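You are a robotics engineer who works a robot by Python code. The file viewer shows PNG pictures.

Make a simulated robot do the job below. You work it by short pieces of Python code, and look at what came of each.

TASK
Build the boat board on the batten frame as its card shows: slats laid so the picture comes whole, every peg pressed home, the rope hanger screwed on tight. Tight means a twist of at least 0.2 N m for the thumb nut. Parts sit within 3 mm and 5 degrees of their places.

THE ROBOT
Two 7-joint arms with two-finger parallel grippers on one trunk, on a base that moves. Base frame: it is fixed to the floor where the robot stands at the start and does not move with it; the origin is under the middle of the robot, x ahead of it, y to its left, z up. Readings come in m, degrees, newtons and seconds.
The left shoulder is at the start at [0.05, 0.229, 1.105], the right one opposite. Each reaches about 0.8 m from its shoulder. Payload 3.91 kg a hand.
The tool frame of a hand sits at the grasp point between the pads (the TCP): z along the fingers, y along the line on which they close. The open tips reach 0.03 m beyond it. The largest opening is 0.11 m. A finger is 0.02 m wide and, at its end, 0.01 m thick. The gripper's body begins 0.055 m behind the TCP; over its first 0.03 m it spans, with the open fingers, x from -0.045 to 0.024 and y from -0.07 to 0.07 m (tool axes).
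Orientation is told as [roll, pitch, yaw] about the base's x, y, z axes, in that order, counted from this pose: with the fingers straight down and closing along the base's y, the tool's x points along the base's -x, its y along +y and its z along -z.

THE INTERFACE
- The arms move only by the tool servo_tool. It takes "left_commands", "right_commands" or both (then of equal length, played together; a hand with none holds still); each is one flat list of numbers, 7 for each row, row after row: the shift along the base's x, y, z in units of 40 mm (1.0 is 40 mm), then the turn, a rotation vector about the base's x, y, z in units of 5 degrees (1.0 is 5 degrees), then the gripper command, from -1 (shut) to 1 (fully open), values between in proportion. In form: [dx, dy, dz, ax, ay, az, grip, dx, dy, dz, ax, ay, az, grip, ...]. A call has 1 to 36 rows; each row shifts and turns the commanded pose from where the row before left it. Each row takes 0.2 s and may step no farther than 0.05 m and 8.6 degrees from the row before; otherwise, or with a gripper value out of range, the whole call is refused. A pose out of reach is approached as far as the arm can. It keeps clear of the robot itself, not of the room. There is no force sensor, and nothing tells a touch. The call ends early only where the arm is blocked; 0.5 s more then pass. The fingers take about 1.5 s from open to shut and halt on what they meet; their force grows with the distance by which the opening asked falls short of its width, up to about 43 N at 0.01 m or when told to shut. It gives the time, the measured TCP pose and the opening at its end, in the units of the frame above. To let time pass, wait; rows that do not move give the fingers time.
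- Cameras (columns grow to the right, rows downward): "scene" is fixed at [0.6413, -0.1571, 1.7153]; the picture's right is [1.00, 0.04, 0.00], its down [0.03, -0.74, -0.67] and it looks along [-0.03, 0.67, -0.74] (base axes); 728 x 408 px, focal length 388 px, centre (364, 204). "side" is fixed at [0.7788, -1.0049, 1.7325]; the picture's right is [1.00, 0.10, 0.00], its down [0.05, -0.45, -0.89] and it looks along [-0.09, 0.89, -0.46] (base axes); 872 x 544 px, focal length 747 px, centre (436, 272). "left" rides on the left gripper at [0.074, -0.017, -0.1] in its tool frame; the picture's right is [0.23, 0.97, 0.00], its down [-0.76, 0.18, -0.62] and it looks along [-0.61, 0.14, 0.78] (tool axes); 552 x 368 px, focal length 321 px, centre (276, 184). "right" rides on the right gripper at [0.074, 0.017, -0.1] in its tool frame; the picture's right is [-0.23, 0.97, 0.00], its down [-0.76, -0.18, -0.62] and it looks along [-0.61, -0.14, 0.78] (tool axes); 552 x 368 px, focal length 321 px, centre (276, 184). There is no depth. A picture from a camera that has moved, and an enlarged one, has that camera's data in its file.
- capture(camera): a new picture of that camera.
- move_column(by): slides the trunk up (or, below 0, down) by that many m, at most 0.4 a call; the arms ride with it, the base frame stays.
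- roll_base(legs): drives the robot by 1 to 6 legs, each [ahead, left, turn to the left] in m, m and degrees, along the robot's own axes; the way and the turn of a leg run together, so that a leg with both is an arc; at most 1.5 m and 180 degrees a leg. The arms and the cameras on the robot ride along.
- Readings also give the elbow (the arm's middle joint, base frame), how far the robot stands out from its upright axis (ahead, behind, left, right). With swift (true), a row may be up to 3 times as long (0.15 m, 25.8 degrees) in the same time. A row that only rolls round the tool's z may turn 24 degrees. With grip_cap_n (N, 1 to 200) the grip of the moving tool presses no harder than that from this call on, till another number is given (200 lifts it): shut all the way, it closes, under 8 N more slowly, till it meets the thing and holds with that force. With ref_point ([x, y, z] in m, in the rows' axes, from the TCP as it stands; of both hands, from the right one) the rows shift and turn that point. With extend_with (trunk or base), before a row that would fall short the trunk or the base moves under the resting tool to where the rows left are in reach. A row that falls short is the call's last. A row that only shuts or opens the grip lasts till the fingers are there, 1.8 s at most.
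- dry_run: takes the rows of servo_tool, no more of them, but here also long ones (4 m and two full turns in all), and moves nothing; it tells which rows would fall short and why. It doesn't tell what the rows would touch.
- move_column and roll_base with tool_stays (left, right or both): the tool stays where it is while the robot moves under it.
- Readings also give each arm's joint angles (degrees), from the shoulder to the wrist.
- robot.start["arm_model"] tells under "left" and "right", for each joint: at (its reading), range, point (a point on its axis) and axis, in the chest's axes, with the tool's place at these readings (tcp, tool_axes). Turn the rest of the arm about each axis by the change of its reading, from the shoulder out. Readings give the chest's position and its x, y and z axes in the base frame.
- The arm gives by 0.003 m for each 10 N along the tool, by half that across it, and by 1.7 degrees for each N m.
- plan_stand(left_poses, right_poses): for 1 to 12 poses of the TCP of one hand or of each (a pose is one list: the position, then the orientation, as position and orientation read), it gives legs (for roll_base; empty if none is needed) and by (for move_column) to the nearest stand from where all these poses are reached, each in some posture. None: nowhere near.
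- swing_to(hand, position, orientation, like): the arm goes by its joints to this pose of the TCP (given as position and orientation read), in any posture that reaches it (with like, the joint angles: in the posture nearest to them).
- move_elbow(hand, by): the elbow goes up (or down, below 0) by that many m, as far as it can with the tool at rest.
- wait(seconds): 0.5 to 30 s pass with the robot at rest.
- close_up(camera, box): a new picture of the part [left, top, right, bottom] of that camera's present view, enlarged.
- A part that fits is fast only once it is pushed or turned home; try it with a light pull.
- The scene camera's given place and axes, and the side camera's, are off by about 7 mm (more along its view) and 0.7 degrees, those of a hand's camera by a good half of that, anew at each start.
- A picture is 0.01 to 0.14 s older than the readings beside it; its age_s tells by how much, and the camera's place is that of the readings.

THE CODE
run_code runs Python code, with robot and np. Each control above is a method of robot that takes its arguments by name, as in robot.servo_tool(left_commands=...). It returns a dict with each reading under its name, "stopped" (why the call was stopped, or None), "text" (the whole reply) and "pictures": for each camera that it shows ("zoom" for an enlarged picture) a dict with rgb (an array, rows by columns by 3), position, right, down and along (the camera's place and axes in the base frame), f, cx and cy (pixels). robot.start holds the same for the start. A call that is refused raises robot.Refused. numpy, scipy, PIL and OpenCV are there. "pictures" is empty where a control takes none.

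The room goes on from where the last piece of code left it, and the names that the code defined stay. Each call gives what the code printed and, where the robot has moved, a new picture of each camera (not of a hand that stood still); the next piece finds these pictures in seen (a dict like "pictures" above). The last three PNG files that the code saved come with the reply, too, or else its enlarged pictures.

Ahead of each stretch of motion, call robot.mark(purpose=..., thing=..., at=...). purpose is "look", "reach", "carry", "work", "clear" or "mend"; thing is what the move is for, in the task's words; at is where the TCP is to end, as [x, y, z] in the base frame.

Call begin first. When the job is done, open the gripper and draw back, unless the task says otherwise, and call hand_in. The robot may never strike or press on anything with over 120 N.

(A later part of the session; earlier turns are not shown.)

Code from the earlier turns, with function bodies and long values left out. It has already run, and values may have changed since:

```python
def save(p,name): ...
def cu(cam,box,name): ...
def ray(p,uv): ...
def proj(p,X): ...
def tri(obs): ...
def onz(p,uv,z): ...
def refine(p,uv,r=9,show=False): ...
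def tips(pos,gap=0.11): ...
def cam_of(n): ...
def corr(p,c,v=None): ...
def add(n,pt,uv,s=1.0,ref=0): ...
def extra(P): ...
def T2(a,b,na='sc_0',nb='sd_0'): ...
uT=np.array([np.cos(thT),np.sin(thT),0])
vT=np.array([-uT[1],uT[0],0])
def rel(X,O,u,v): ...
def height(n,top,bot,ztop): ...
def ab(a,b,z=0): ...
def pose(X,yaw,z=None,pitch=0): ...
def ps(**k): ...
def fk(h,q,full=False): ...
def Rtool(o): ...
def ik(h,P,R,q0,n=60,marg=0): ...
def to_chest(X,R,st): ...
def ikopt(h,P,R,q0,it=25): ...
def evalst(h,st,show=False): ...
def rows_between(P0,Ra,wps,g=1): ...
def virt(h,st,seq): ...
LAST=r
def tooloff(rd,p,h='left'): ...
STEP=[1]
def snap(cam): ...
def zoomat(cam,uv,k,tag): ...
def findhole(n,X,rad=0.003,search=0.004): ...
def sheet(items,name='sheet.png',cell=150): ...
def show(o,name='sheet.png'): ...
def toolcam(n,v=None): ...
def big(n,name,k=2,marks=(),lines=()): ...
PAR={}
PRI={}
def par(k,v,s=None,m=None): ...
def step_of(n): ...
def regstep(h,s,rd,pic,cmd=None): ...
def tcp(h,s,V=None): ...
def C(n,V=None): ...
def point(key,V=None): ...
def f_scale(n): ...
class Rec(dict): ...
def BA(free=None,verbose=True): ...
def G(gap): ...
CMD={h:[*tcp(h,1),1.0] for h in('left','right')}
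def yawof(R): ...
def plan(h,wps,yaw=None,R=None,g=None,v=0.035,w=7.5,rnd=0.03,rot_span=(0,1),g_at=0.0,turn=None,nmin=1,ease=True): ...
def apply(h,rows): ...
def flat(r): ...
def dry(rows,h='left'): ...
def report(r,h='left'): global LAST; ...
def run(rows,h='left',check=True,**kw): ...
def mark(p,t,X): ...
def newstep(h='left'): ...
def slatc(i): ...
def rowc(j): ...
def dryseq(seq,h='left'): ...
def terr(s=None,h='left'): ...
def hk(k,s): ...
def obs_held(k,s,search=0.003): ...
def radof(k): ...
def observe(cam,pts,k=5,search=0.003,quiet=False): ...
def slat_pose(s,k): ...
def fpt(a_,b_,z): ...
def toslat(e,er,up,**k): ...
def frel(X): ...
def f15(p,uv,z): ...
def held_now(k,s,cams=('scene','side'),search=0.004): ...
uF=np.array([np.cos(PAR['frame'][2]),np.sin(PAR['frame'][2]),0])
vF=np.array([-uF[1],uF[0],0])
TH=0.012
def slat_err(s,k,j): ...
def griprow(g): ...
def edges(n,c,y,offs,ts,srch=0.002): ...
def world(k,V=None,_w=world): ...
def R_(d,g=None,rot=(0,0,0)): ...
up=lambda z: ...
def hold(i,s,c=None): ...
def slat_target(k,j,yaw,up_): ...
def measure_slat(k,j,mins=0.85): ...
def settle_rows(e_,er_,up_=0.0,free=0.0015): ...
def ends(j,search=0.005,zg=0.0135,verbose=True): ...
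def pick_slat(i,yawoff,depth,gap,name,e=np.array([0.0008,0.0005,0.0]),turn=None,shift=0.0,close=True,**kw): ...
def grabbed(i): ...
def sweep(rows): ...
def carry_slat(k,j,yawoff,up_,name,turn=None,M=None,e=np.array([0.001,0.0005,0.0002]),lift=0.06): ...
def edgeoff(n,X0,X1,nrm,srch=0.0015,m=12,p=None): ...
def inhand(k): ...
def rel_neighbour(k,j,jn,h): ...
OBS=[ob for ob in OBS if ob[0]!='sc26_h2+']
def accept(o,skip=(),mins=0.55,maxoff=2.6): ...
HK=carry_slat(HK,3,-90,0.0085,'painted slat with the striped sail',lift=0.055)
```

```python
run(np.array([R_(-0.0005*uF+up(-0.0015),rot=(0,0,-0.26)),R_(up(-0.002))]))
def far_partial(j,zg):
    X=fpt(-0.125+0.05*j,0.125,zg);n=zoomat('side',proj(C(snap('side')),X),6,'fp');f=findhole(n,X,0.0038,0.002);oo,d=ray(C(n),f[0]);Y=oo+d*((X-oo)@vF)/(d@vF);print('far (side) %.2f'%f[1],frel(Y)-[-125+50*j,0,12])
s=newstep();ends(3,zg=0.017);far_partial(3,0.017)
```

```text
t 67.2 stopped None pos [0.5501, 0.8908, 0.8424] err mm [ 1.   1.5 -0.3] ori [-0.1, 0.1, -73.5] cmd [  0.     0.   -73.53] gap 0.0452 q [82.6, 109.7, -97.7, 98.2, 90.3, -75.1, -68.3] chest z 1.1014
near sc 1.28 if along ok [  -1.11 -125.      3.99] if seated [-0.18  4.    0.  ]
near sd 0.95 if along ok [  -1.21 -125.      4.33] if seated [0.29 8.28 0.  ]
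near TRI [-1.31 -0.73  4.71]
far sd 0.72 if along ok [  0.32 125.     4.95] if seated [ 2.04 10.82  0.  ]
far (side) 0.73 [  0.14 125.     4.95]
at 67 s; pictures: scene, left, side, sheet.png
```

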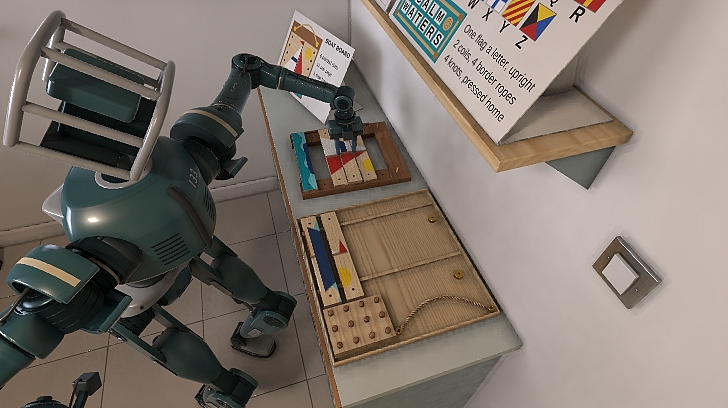

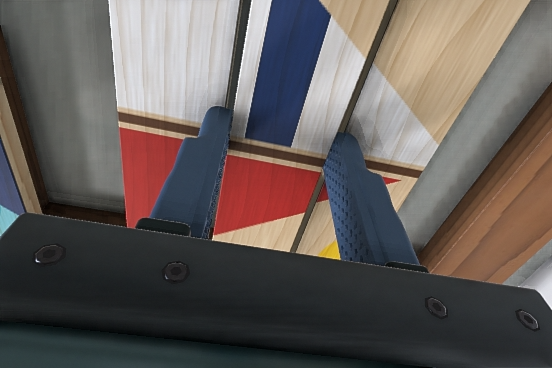

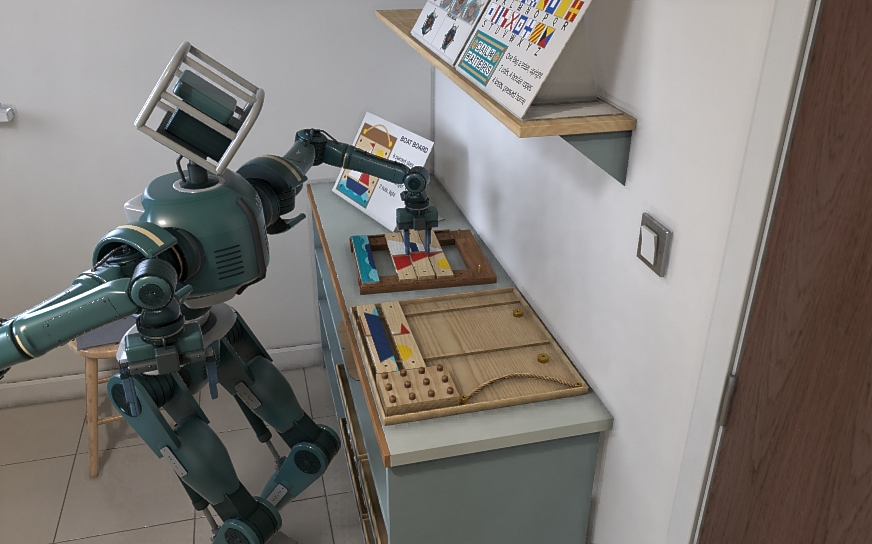

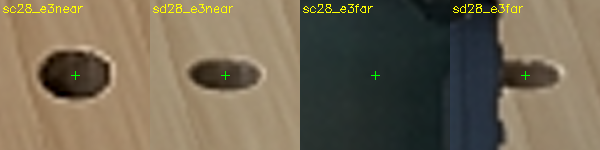

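```python
run(np.array([R_(0.0002*uF+0.00025*vF,rot=(0,0,0.11))]*2))
s=newstep();ends(3,zg=0.017);far_partial(3,0.017)
```

```text
t 67.9 stopped None pos [0.5507, 0.8916, 0.8428] err mm [1.4 1.8 0.1] ori [-0.1, 0.2, -73.0] cmd [  0.     0.   -73.31] gap 0.0452 q [82.6, 109.7, -97.8, 97.9, 90.3, -75.1, -68.0] chest z 1.1014
near sc 1.28 if along ok [  -0.31 -125.      5.04] if seated [0.88 5.06 0.  ]
near sd 0.97 if along ok [  -0.85 -125.      4.8 ] if seated [0.82 9.19 0.  ]
near TRI [-0.48  0.46  4.57]
far sd 0.73 if along ok [  0.32 125.     5.17] if seated [ 2.12 11.3   0.  ]
far (side) 0.73 [  0.34 125.     5.15]
at 68 s; pictures: scene, side, sheet.png
```

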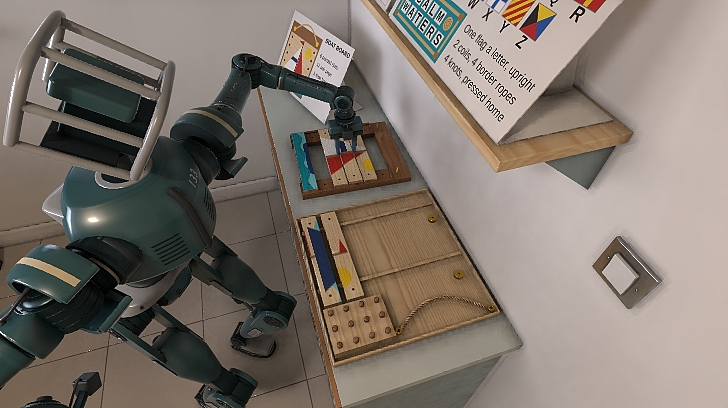

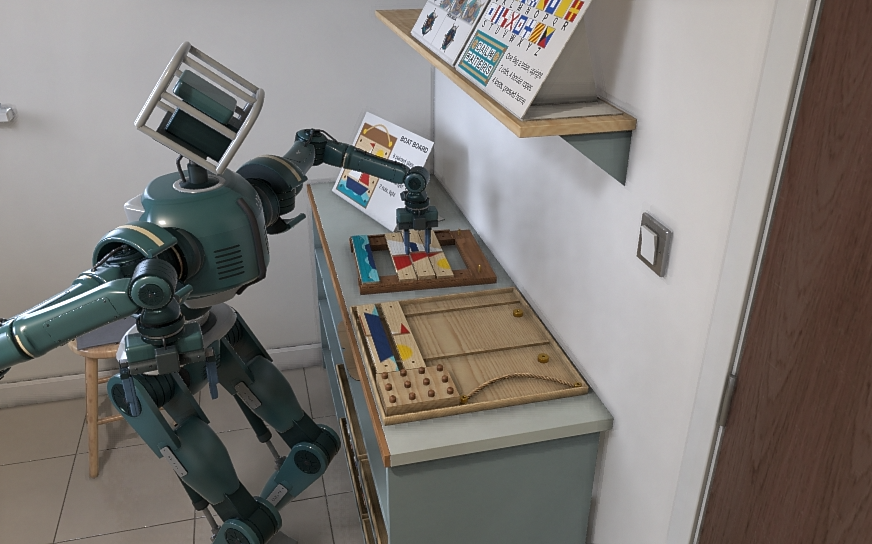

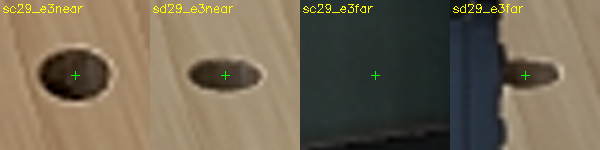

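```python
run(np.array([R_(up(-0.0007),rot=(0,0,0.06))]*2))
s=newstep();ends(3,zg=0.0155);far_partial(3,0.0155)
```

```text
t 68.3 stopped None pos [0.5508, 0.8915, 0.8427] err mm [1.5 1.7 1.4] ori [-0.1, 0.1, -73.0] cmd [  0.     0.   -73.19] gap 0.0452 q [82.5, 109.6, -97.8, 97.9, 90.3, -75.0, -68.0] chest z 1.1015
near sc 1.29 if along ok [   0.04 -125.      4.98] if seated [1.22 5.   0.  ]
near sd 0.95 if along ok [   0.07 -125.      4.63] if seated [1.67 8.85 0.  ]
near TRI [0.21 0.74 4.24]
far (side) 0.57 [ -1.25 125.     5.19]
at 68 s; pictures: scene, side, sheet.png
```

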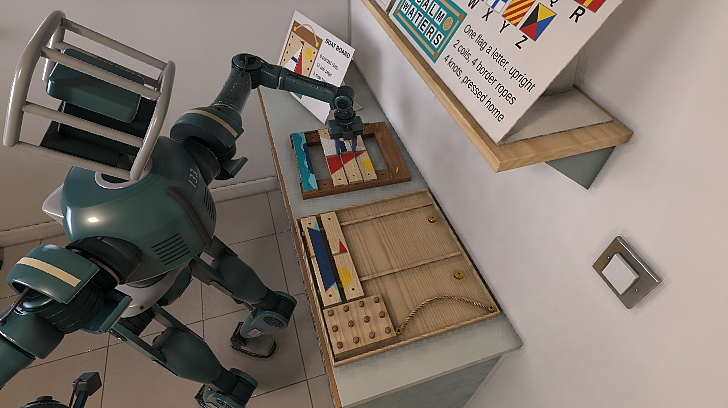

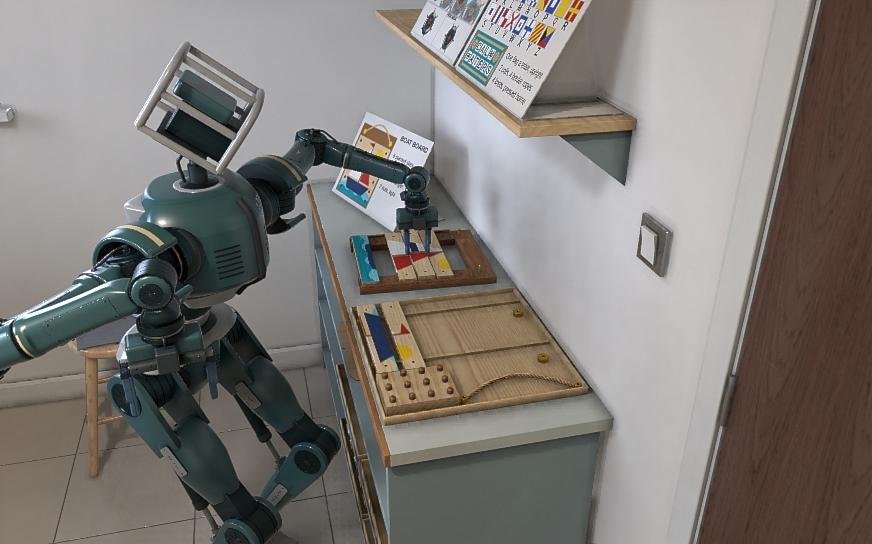

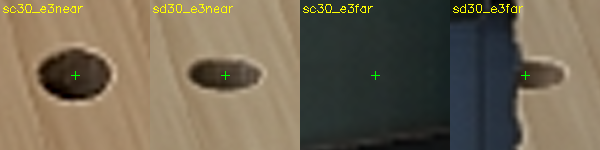

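```python
def gaps(k,j,nb):
    n0=snap('left');p=C(n0);P,R=tcp('left',STEP[0]);dirn=np.sign(R[:,0]@vF);rowsA=[]
    for jn in nb:
      for side in(-1,1):
        an=-0.125+0.05*jn+side*0.023;pts=[]
        for x0 in np.arange(-0.07,0.05,0.015):
            X0,X1=fpt(an,dirn*x0,TH),fpt(an,dirn*(x0+0.012),TH);uv=proj(p,(X0+X1)/2)
            if not(10<uv[0]<542 and 8<uv[1]<200+uv[0]*0.14): continue
            n=zoomat('left',uv,5,'ed');pts.append((dirn*(x0+0.006)*1000,1000*edgeoff(n,X0,X1,uF,0.001)))
        print(jn,side,np.round(pts,2).tolist())
    hy=yawof(R)[2]-np.degrees(PAR['frame'][2]);print('hand yaw',(hy+180)%180-90,'hand',frel(P+R@[0,0,PAR[k][2]]))
gaps(HK,3,[2,4]);inhand(HK)
a=zoomat('side',proj(C(snap('side')),fpt(0.025,0.12,0.015)),12,'v');big(a,'g.png',1.3)
```

```text
2 -1 [[-64.0, 0.41], [-49.0, 0.44], [-34.0, 0.53], [-19.0, 0.53], [-4.0, 0.5], [11.0, 0.5], [26.0, 0.53]]
2 1 [[-64.0, -0.28], [-49.0, 0.65], [-34.0, 0.98], [-19.0, -1.0], [-4.0, -0.82], [11.0, 0.47], [26.0, 0.44], [41.0, 0.38]]
4 -1 [[-64.0, 0.77], [-49.0, 0.77], [-34.0, 0.77], [-19.0, 0.5], [-4.0, -0.28], [11.0, 0.74], [26.0, 0.74], [41.0, 0.74], [56.0, 0.74]]
4 1 [[-49.0, 0.98], [-34.0, 0.35], [-19.0, 0.44], [-4.0, 0.5], [11.0, 0.53], [26.0, 0.5], [41.0, 0.5], [56.0, 0.5]]
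hand yaw 0.4675452298601783 hand [25.22  1.18 16.44]
edges [[-22.79, 23.15], [-22.88, 23.09], [nan, 22.82]] yaw in hand from +edge 0.22 deg model 0.24
at 68 s; pictures: g.png
```

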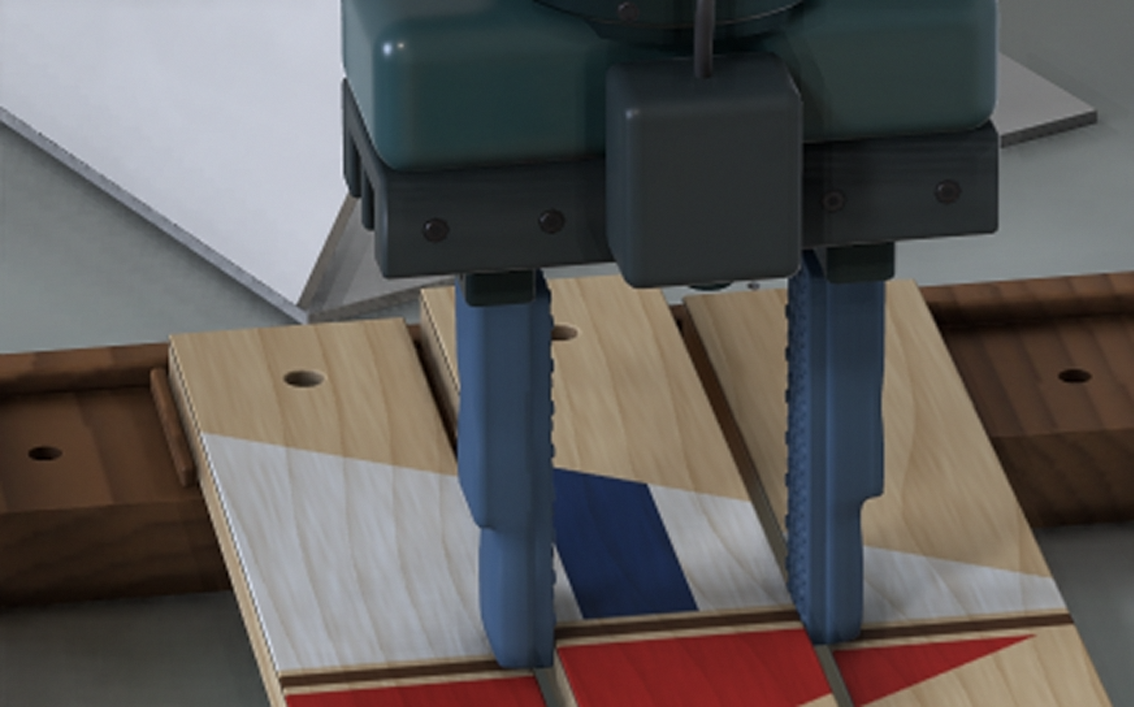

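```python
run(np.array([R_(0.0001*uF+up(0.0006),rot=(0,0,-0.07))]*2))
def yawgap(k,j,jn,side,inh=None):
    n0=snap('left');p=C(n0);P,R=tcp('left',STEP[0]);dirn=np.sign(R[:,0]@vF);an=-0.125+0.05*jn+side*0.023;pts=[]
    for x0 in np.arange(-0.055,0.05,0.015):
        X0,X1=fpt(an,dirn*x0,TH),fpt(an,dirn*(x0+0.012),TH);uv=proj(p,(X0+X1)/2)
        if not(10<uv[0]<542 and 8<uv[1]<200+uv[0]*0.14): continue
        n=zoomat('left',uv,5,'ed');pts.append((dirn*(x0+0.006)*1000,1000*edgeoff(n,X0,X1,uF,0.0012)))
    pts=np.array([q for q in pts if np.isfinite(q[1])]);sl,ic=np.polyfit(pts[:,0],pts[:,1],1);hy=yawof(R)[2]-np.degrees(PAR['frame'][2]);hy=(hy+180)%180-90
    inh=np.degrees(PAR[k][5]) if inh is None else inh
    print('edge',pts[:,1].round(2).tolist(),'hand yaw %.2f slat yaw %.2f'%(hy+np.degrees(sl),hy+np.degrees(sl)-inh))
s=newstep();ends(3,zg=0.0165);far_partial(3,0.0165);yawgap(HK,3,2,-1)
```

```text
t 69.0 stopped None pos [0.5504, 0.8912, 0.8406] err mm [ 0.9  1.3 -1.9] ori [-0.2, 0.2, -73.0] cmd [  0.     0.   -73.33] gap 0.0452 q [82.5, 109.5, -97.7, 97.8, 90.4, -75.1, -68.0] chest z 1.1014
near sc 1.24 if along ok [   0.49 -125.      4.65] if seated [1.59 4.67 0.  ]
near sd 0.94 if along ok [   0.62 -125.      4.47] if seated [2.17 8.54 0.  ]
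near TRI [0.64 0.4  4.26]
far (side) 0.61 [ -0.46 125.     5.04]
edge [0.96, 1.02, 1.02, 0.99, 0.96, 0.99] hand yaw 0.46 slat yaw 0.22
at 69 s; pictures: scene, side, sheet.png
```

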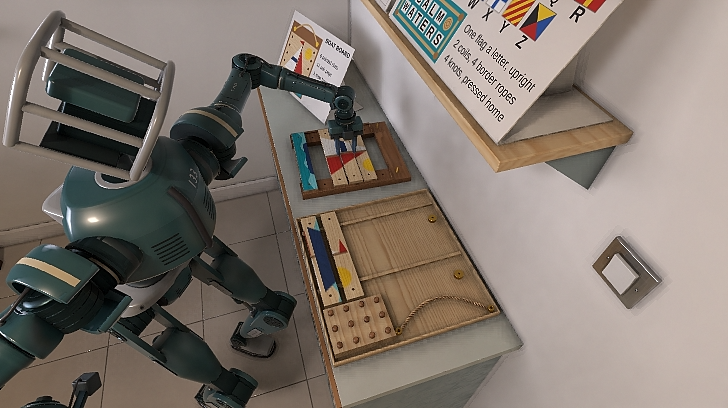

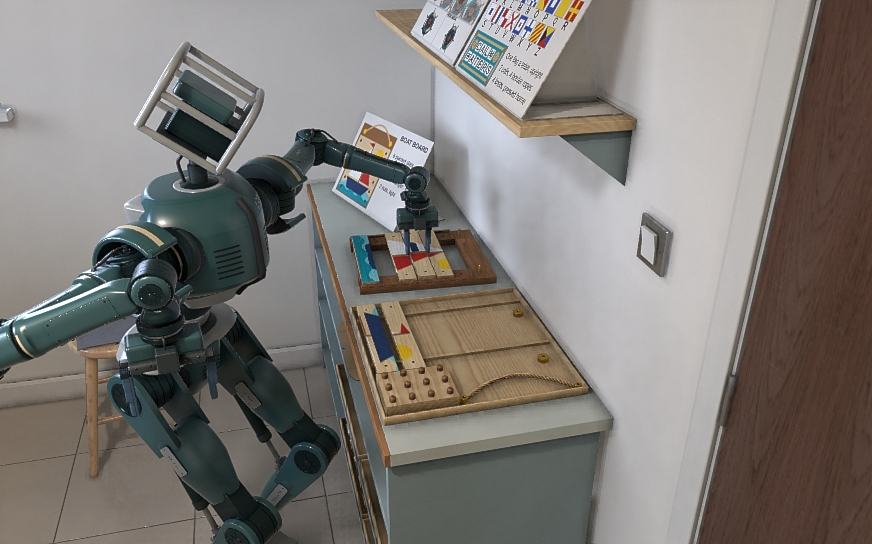

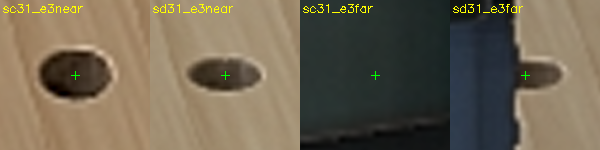

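```python
run(np.r_[[R_(up(-0.001),rot=(0,0,-0.05)),R_(up(-0.0011))],griprow(G(0.052))])
s=newstep();ends(3);far_partial(3,0.012)
```

```text
t 69.9 stopped None pos [0.5513, 0.89, 0.8427] err mm [1.8 0.1 2.3] ori [0.0, 0.1, -73.0] cmd [  0.     0.   -73.38] gap 0.0521 q [85.8, 109.5, -100.2, 97.6, 89.5, -75.7, -68.1] chest z 1.102
near sc 1.26 if along ok [   0.15 -125.      0.33] if seated [0.23 0.33 0.  ]
near sd 0.98 if along ok [   0.16 -125.      0.09] if seated [0.2  0.17 0.  ]
near TRI [ 0.26  0.51 -0.18]
far sd 0.94 if along ok [  0.11 125.     0.05] if seated [0.13 0.1  0.  ]
far (side) 0.94 [  0.14 125.     0.05]
at 70 s; pictures: scene, left, side, sheet.png
```

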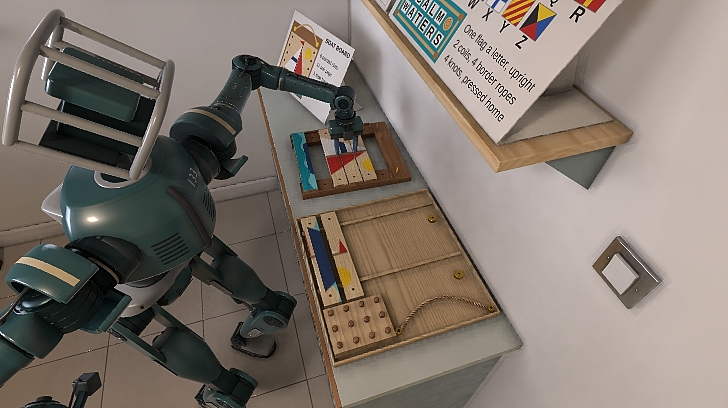

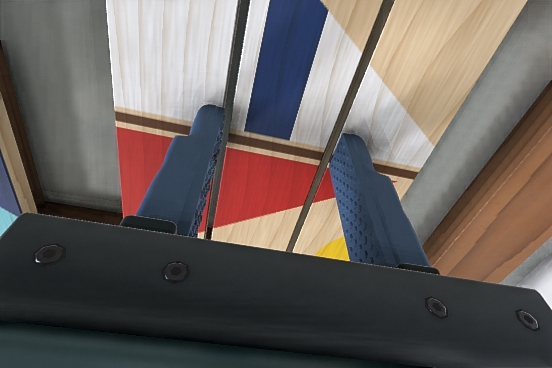

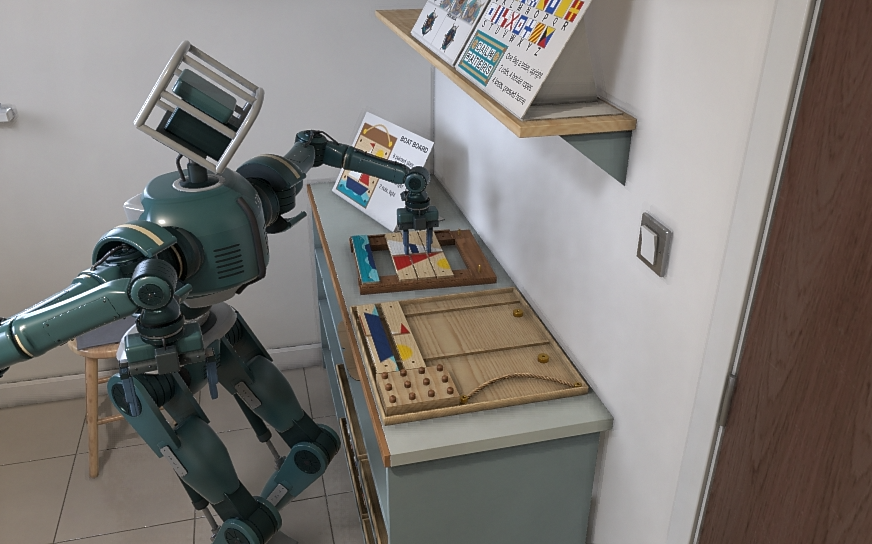

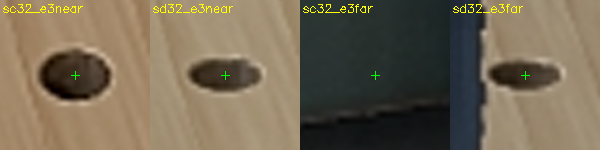

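```python
HK=pick_slat(1,-90,0.0032,0.052,'painted slat with the flag',e=np.array([0.0009,0.0004,0.0002]),shift=0.0003)
assert 0.044<LAST['left_finger_gap']<0.047
HK=carry_slat(HK,5,-90,0.0075,'painted slat with the flag',lift=0.055,e=np.array([0.0011,0.0007,0.0001]))
e_,er_=measure_slat(HK,5);ends(5,zg=0.0195);inhand(HK);yawgap(HK,5,4,-1)
```

```text
t 74.1 stopped None pos [0.5636, 0.4733, 0.8324] err mm [1.2 1.3 0.8] ori [0.1, 0.0, -69.9] cmd [  0.    0.  -70.1] gap 0.0525 q [80.2, 55.5, -95.1, 120.3, 78.3, -81.5, 12.9] chest z 1.1034
t 74.9 stopped None pos [0.5636, 0.4733, 0.8323] err mm [1.2 1.3 0.7] ori [0.1, 0.0, -69.9] cmd [  0.    0.  -70.1] gap 0.0453 q [80.2, 55.5, -95.1, 120.3, 78.3, -81.5, 12.9] chest z 1.1034
(array([ 0.0014,  0.0006, -0.0001]), array([ 0.0634, -0.1472,  0.2079]))
scene h1+ [330. 219.] score 0.64 off mm [-2.9  0.2]
scene h1- [354. 289.] score 1.29 off mm [-0.7  0.1]
side h1+ [391. 307.] score 0.43 off mm [ 3.4 -2.6]
side h1- [414. 362.] score 1.03 off mm [-0.7  0.1]
worst [(1.3, 'sc_frame'), (1.3, 'l1_fB'), (1.0, 'sd2_S3'), (1.0, 'l1_fA')]
h1 [ 0.     -0.      0.0266 -0.      0.0001  0.0033]
sweep a 0.667 0.951 b 0.102 0.794 rows 18
t 79.0 stopped None pos [0.6462, 0.9187, 0.8452] err mm [0.8 0.9 0.1] ori [-0.2, 0.1, -72.9] cmd [  0.     0.   -73.26] gap 0.0453 q [74.3, 91.5, -87.4, 71.2, 94.8, -77.9, -76.9] chest z 1.0998
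scene h1b+ [365. 126.] score 0.17 off mm [-4.9 -4.3]
scene h1b- [384. 170.] score 1.25 off mm [ 0.2 -0.7]
side h1b+ [443. 230.] score 0.47 off mm [ 3.5 -3.6]
side h1b- [462. 268.] score 0.94 off mm [ 0.2 -0.9]
worst [(1.3, 'sc_frame'), (1.3, 'l1_fB'), (1.0, 'sd2_S3'), (1.0, 'l1_fA')]
(array([ 0.0015,  0.0009, -0.    ]), array([-0.0282,  0.1391,  0.3449]))
slat off: across 0.42 along 0.09 up 7.61 mm, yaw 0.36 tilt -0.09
near sc 1.24 if along ok [   1.24 -125.      7.87] if seated [3.99 7.93 0.  ]
near sd 0.92 if along ok [   1.12 -125.      7.99] if seated [ 4.78 15.33  0.  ]
near TRI [ 1.1  -0.27  8.13]
edges [[-22.88, 23.06], [-22.91, 23.03], [nan, 22.88]] yaw in hand from +edge 0.12 deg model 0.17
edge [0.15, 0.15, 0.18, 0.18, 0.15, 0.15] hand yaw 0.53 slat yaw 0.36
at 79 s; pictures: scene, left, side, sheet.png
```

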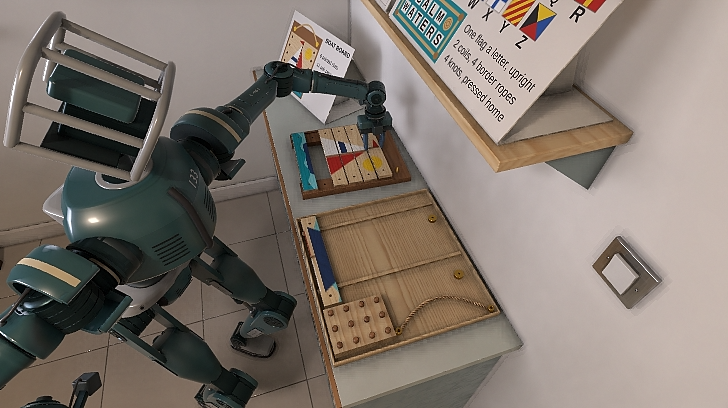

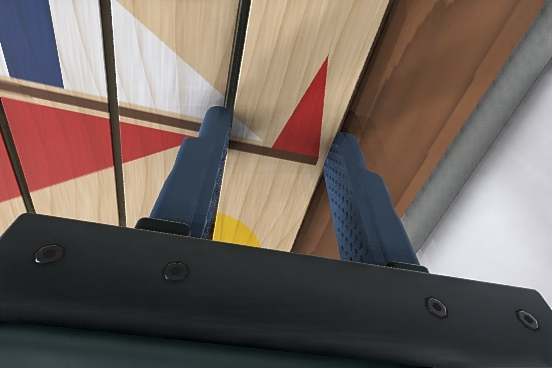

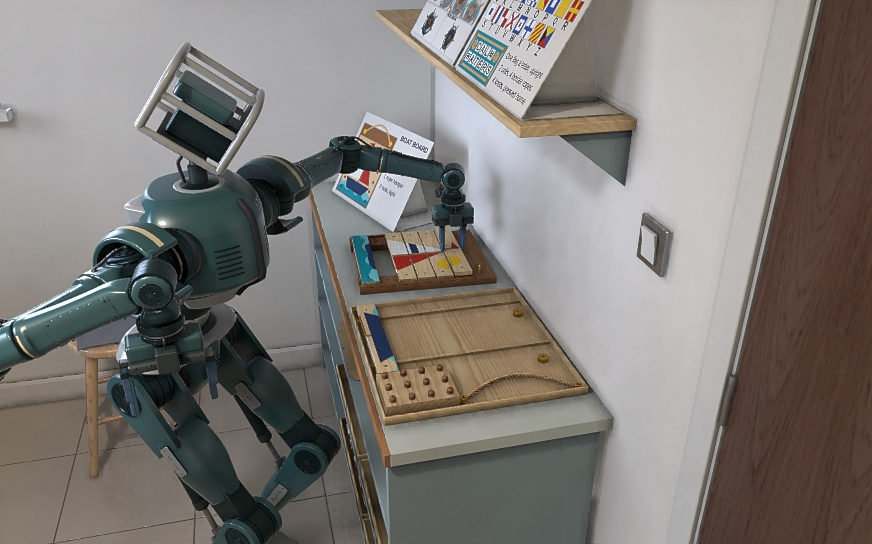

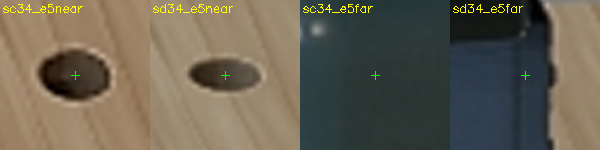

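```python
run(np.array([R_(-0.0002*uF+0.0003*vF+up(-0.0015),rot=(0,0,-0.24)),R_(up(-0.0015))]))
s=newstep();ends(5,zg=0.0165);yawgap(HK,5,4,-1)
```

```text
t 79.8 stopped None pos [0.6456, 0.9193, 0.8437] err mm [0.5 1.2 1.6] ori [0.0, 0.0, -73.4] cmd [  0.    0.  -73.5] gap 0.0453 q [74.0, 91.4, -87.6, 71.1, 95.0, -77.3, -77.4] chest z 1.0997
near sc 1.26 if along ok [  -0.03 -125.      4.84] if seated [1.65 4.86 0.  ]
near sd 0.97 if along ok [  -0.08 -125.      4.99] if seated [2.19 9.55 0.  ]
near TRI [-0.15 -0.33  5.16]
edge [-0.36, -0.36, -0.36, -0.36, -0.39, -0.39] hand yaw 0.05 slat yaw -0.12
at 80 s; pictures: scene, left, side, sheet.png
```

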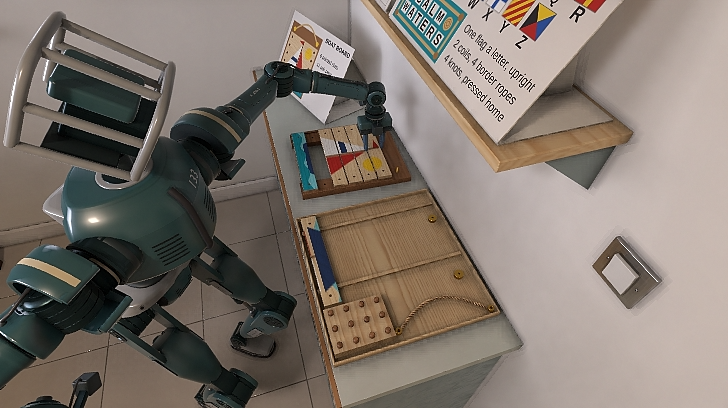

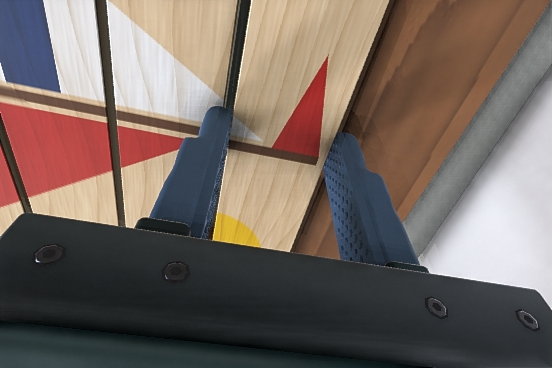

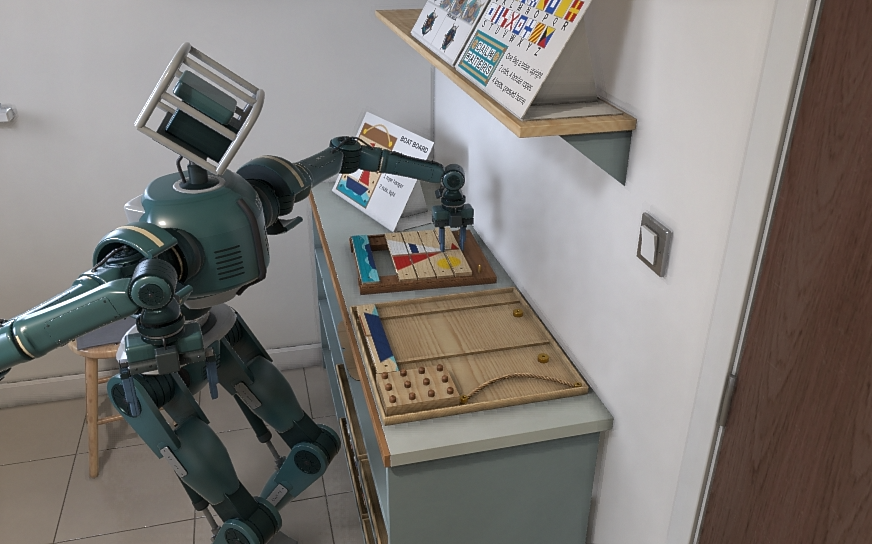

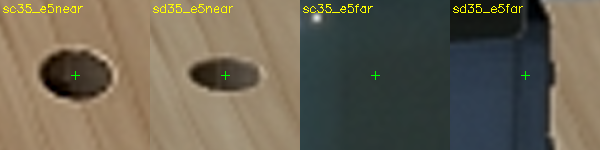

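```python
run(np.r_[[R_(0.00035*vF+up(-0.0008)),R_(up(-0.0011))],griprow(G(0.053))])
s=newstep();ends(5)
```

```text
t 81.1 stopped None pos [0.6453, 0.9192, 0.8433] err mm [0.3 0.8 3.1] ori [-0.3, -0.1, -73.4] cmd [  0.    0.  -73.5] gap 0.0533 q [73.9, 91.3, -87.7, 70.8, 95.0, -77.4, -77.5] chest z 1.0998
near sc 1.26 if along ok [  -0.12 -125.     -0.63] if seated [-0.34 -0.63  0.  ]
near sd 0.94 if along ok [  -0.3  -125.     -0.33] if seated [-0.45 -0.63  0.  ]
near TRI [-0.41 -0.65  0.02]
at 81 s; pictures: scene, left, side, sheet.png
```

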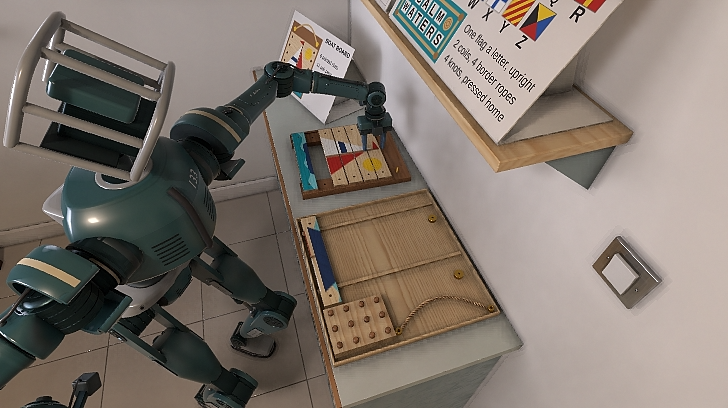

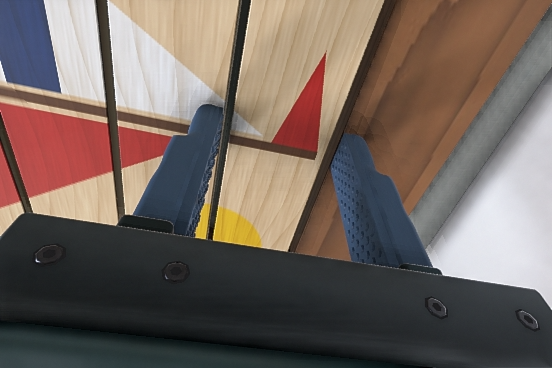

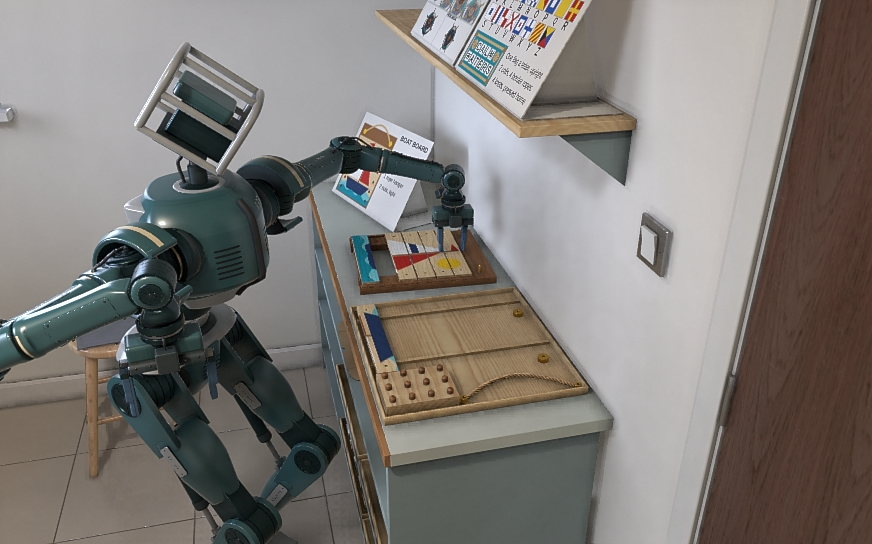

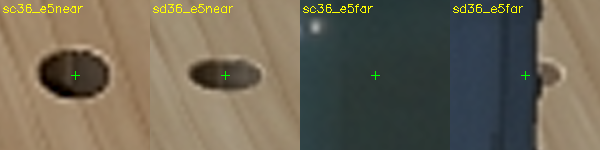

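```python
c,y=slatc(0)
a=zoomat('scene',proj(C(snap('scene')),c),8,'v');p=C(a);b=zoomat('side',proj(C(snap('side')),c),8,'v');q_=C(b)
for n,nm in((a,'g.png'),(b,'g2.png')):
    p=C(n);big(n,nm,1.3,[],[proj(p,np.array([c+x*uT+t*vT+up(0.7995-c[2]) for t in(-0.02,0.02)])) for x in(-0.03,-0.035,-0.04,-0.045,-0.05)])
```

```text
at 81 s; pictures: g.png, g2.png
```

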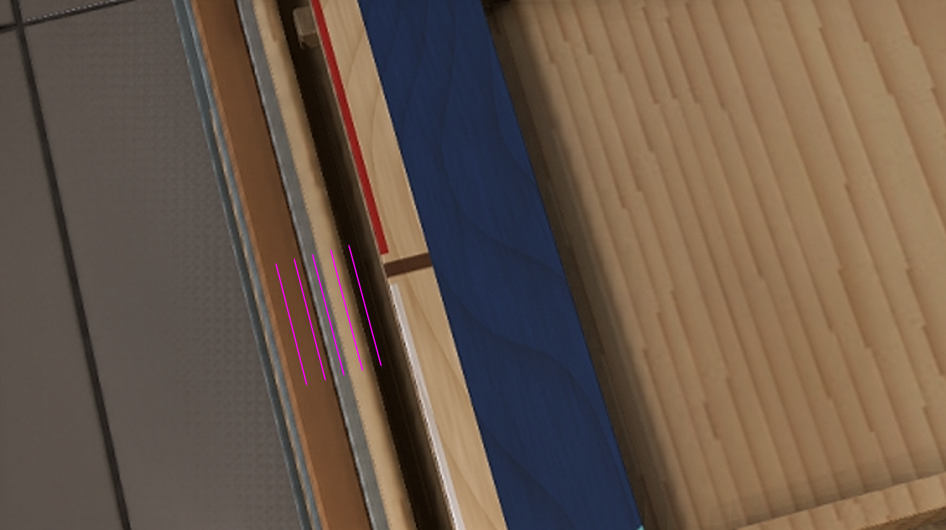

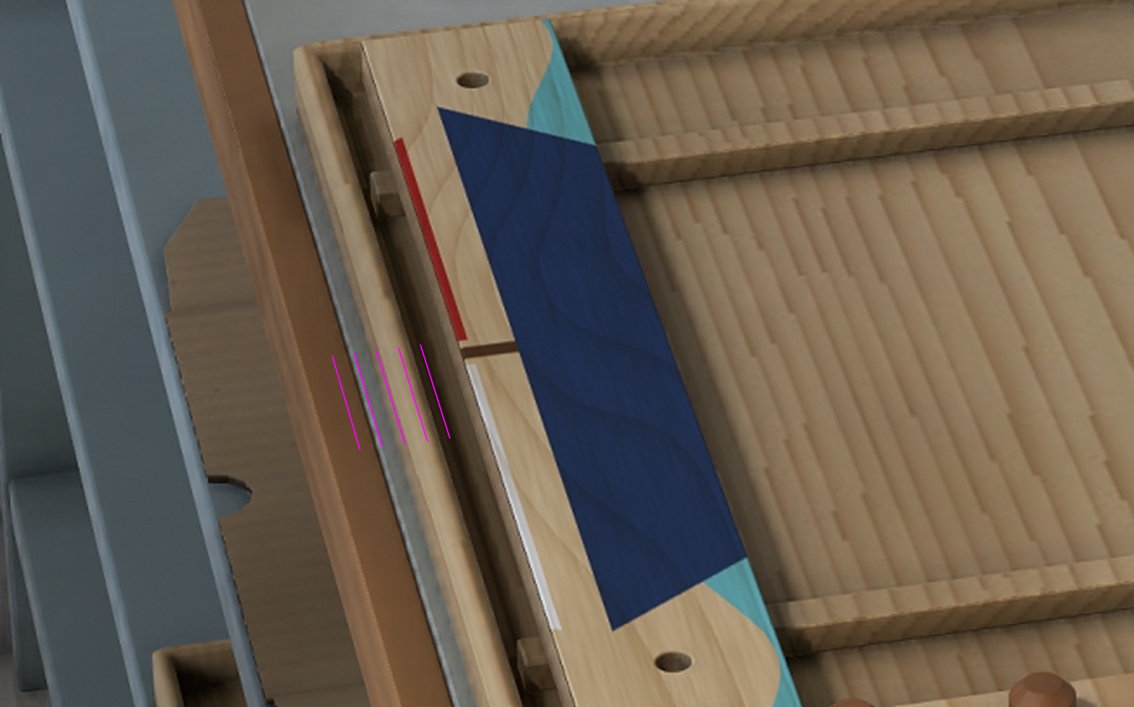

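```python
HK=pick_slat(0,-90,0.003,0.053,'painted slat with the hull',e=np.array([0.0012,0.0005,0.0]))
assert 0.044<LAST['left_finger_gap']<0.047
ends(5);ends(4)
HK=carry_slat(HK,1,90,0.0075,'painted slat with the hull',turn=170,M=ab(0.73,0.43,0.893),lift=0.058,e=np.array([0.0008,0.0011,-0.0003]))
e_,er_=measure_slat(HK,1);ends(1,zg=0.0195);inhand(HK);yawgap(HK,1,2,1)
```

```text
t 85.7 stopped None pos [0.5056, 0.4518, 0.8311] err mm [ 1.1  0.7 -0.8] ori [-0.1, 0.2, -70.0] cmd [  0.    0.  -70.1] gap 0.0533 q [71.9, 52.3, -87.5, 129.5, 74.1, -88.0, 24.0] chest z 1.1033
t 86.6 stopped None pos [0.5055, 0.4516, 0.8312] err mm [ 1.   0.5 -0.7] ori [-0.1, 0.2, -70.0] cmd [  0.    0.  -70.1] gap 0.0453 q [71.9, 52.3, -87.5, 129.5, 74.1, -88.0, 24.1] chest z 1.1033
(array([ 0.0026,  0.0003, -0.0003]), array([0.188 , 0.2015, 0.0935]))
scene h0+ [310. 223.] score 0.19 off mm [ 1.7 -3.2]
scene h0- [331. 295.] score 1.34 off mm [-0.5  0.2]
side h0+ [367. 310.] score 0.48 off mm [-2.8 -2.7]
side h0- [387. 366.] score 1.04 off mm [-0.6  0.1]
worst [(1.3, 'sc_frame'), (1.3, 'l1_fB'), (1.0, 'sd2_S3'), (1.0, 'l1_fA')]
h0 [ 0.0006 -0.      0.0267 -0.     -0.0042  0.0031]
near sc 1.26 if along ok [  -0.12 -125.     -0.63] if seated [-0.34 -0.63  0.  ]
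near sd 0.94 if along ok [  -0.3  -125.     -0.33] if seated [-0.45 -0.63  0.  ]
near TRI [-0.41 -0.65  0.02]
far sc 1.35 if along ok [ -0.12 125.    -0.47] if seated [-0.28 -0.6   0.  ]
far sd 1.00 if along ok [ -0.12 125.    -0.2 ] if seated [-0.22 -0.44  0.  ]
far TRI [-0.32 -0.81  0.17]
near sc 1.42 if along ok [  -0.01 -125.      0.02] if seated [0.   0.02 0.  ]
near sd 1.04 if along ok [   0.02 -125.     -0.03] if seated [ 0.01 -0.05  0.  ]
near TRI [ 0.03  0.09 -0.08]
far sc 1.30 if along ok [  0.06 125.    -0.15] if seated [ 0.02 -0.19  0.  ]
far sd 1.02 if along ok [  0.05 125.    -0.08] if seated [ 0.01 -0.18  0.  ]
far TRI [ 0.01 -0.19  0.  ]
sweep a 0.561 0.879 b 0.102 0.806 rows 31
t 93.2 stopped None pos [0.455, 0.863, 0.8461] err mm [1.2 2.  0.5] ori [-0.1, -0.1, 106.9] cmd [  0.     0.   106.73] gap 0.0452 q [77.4, 126.3, -97.9, 117.9, 88.1, -70.5, 115.1] chest z 1.1028
scene h0b+ [325. 180.] score 1.29 off mm [-0.   0.4]
scene h0b- [312. 133.] score 0.38 off mm [ 4.9 -4.4]
side h0b+ [389. 274.] score 1.00 off mm [-0.3  0.2]
side h0b- [378. 235.] score 0.98 off mm [-0.7  0.6]
worst [(1.3, 'sc_frame'), (1.3, 'l1_fB'), (1.0, 'sd2_S3'), (1.0, 'l1_fA')]
(array([ 0.0023,  0.0017, -0.0004]), array([ 0.112 , -0.0454,  0.1735]))
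slat off: across 1.54 along 0.05 up 7.32 mm, yaw 0.26 tilt 0.27
near sc 1.29 if along ok [   2.32 -125.      6.57] if seated [3.16 6.61 0.  ]
near sd 0.95 if along ok [   1.98 -125.      6.79] if seated [ 3.61 13.02  0.  ]
near TRI [ 2.1  -0.4   6.99]
far sd 0.98 if along ok [  0.88 125.     7.88] if seated [ 2.77 17.28  0.  ]
edges [[-24.2, 22.82], [-24.29, 22.82], [nan, 22.76]] yaw in hand from +edge 0.04 deg model 0.1
edge [-0.36, -0.39, -0.39, -0.39, -0.42, -0.45] hand yaw 0.42 slat yaw 0.32
at 93 s; pictures: scene, left, side, sheet.png
```

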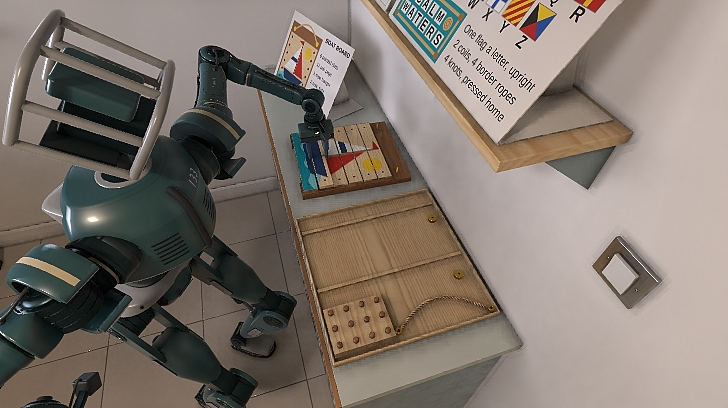

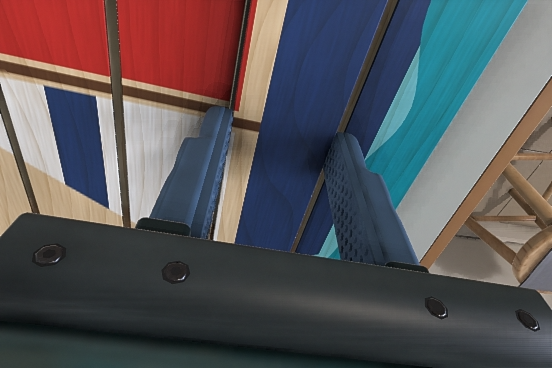

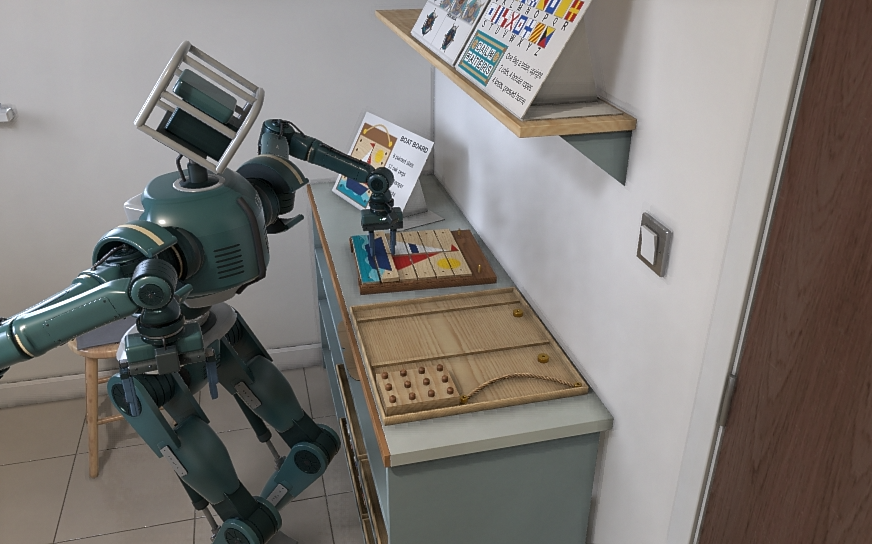

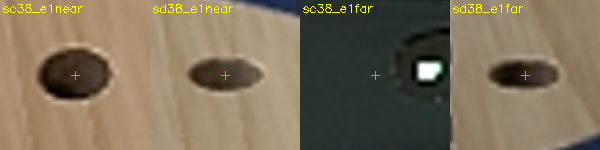

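```python
run(np.array([R_(-0.00125*uF+0.0003*vF+up(-0.001),rot=np.array([0,0,-0.18])-0.15*uF),R_(up(-0.0013))]))
s=newstep();ends(1,zg=0.017)
```

```text
t 94.0 stopped None pos [0.4548, 0.8618, 0.8443] err mm [2.3 0.9 1. ] ori [-0.1, -0.1, 106.9] cmd [  0.     0.15 106.55] gap 0.0452 q [77.3, 126.5, -98.3, 118.0, 87.9, -70.1, 115.1] chest z 1.1028
near sc 1.25 if along ok [   0.88 -125.      5.62] if seated [1.59 5.65 0.  ]
near sd 0.98 if along ok [   0.76 -125.      5.7 ] if seated [ 2.12 10.92  0.  ]
near TRI [ 0.8  -0.15  5.78]
far sd 0.93 if along ok [ -0.17 125.     6.66] if seated [ 1.42 14.57  0.  ]
at 94 s; pictures: scene, side, sheet.png
```

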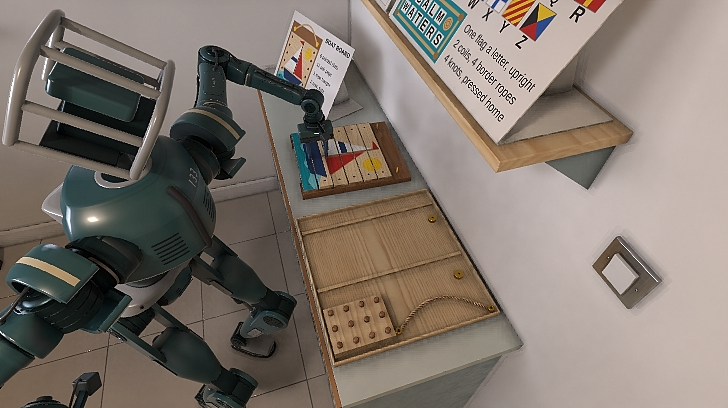

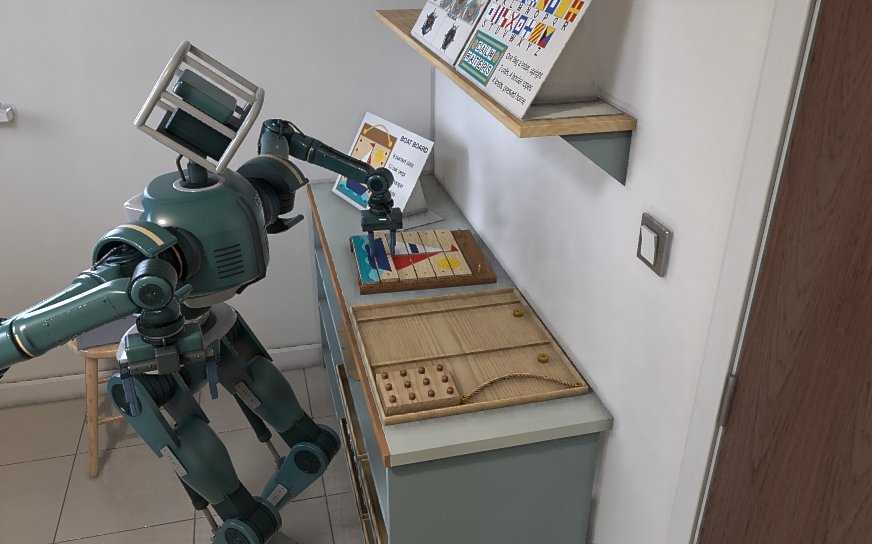

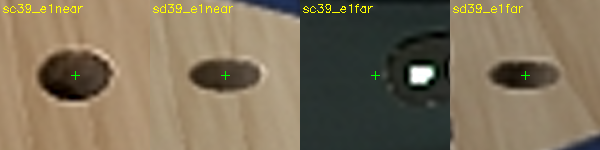

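```python
run(np.array([R_(-0.0003*uF+0.0002*vF+up(-0.001),rot=(0,0,-0.05)),R_(up(-0.0015))]))
s=newstep();ends(1,zg=0.016)
```

```text
t 94.7 stopped None pos [0.4532, 0.8616, 0.8422] err mm [1.  0.6 1.4] ori [-0.1, -0.1, 106.9] cmd [  0.     0.15 106.5 ] gap 0.0452 q [77.3, 126.4, -98.7, 117.9, 87.8, -69.7, 115.1] chest z 1.1028
near sc 1.27 if along ok [   0.36 -125.      3.36] if seated [0.78 3.37 0.  ]
near sd 0.97 if along ok [   0.28 -125.      3.45] if seated [1.1  6.59 0.  ]
near TRI [ 0.3  -0.18  3.54]
far sd 1.00 if along ok [ -0.7  125.     4.29] if seated [0.32 9.37 0.  ]
at 95 s; pictures: scene, side, sheet.png
```

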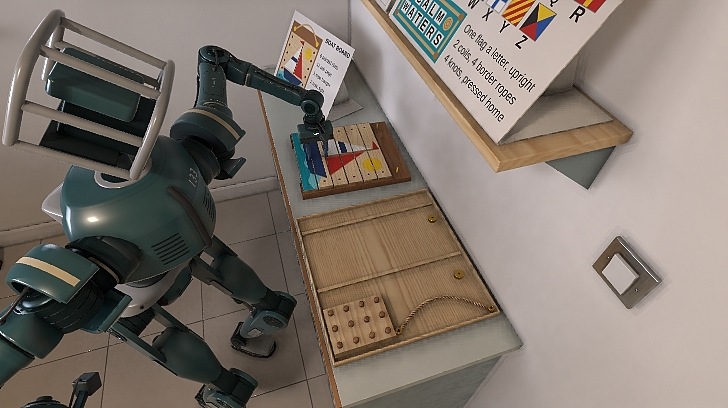

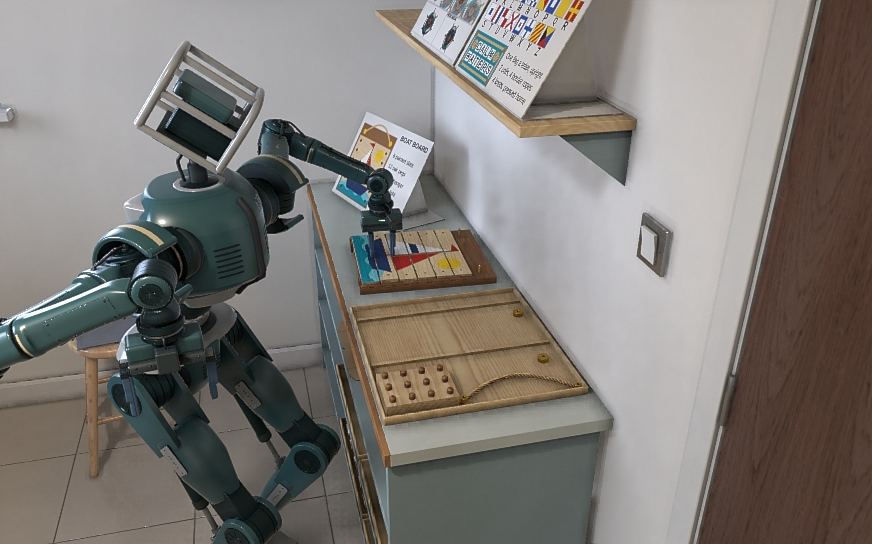

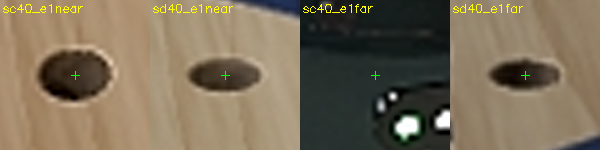

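```python
run(np.r_[[R_(0.00015*uF+up(-0.0004),rot=(0,0,-0.04))],griprow(G(0.052))])
s=newstep();ends(1)
```

```text
t 95.4 stopped None pos [0.4535, 0.8616, 0.8422] err mm [1.2 0.5 1.8] ori [0.0, -0.1, 106.9] cmd [  0.     0.15 106.46] gap 0.052 q [77.3, 126.3, -98.7, 117.8, 87.8, -69.7, 115.0] chest z 1.1028
near sc 1.29 if along ok [   0.2 -125.    -0.2] if seated [ 0.17 -0.2   0.  ]
near sd 1.01 if along ok [   0.08 -125.     -0.15] if seated [ 0.05 -0.28  0.  ]
near TRI [ 0.13 -0.09 -0.1 ]
far sd 0.99 if along ok [  0.13 125.    -0.23] if seated [ 0.08 -0.5   0.  ]
at 95 s; pictures: scene, left, side, sheet.png
```

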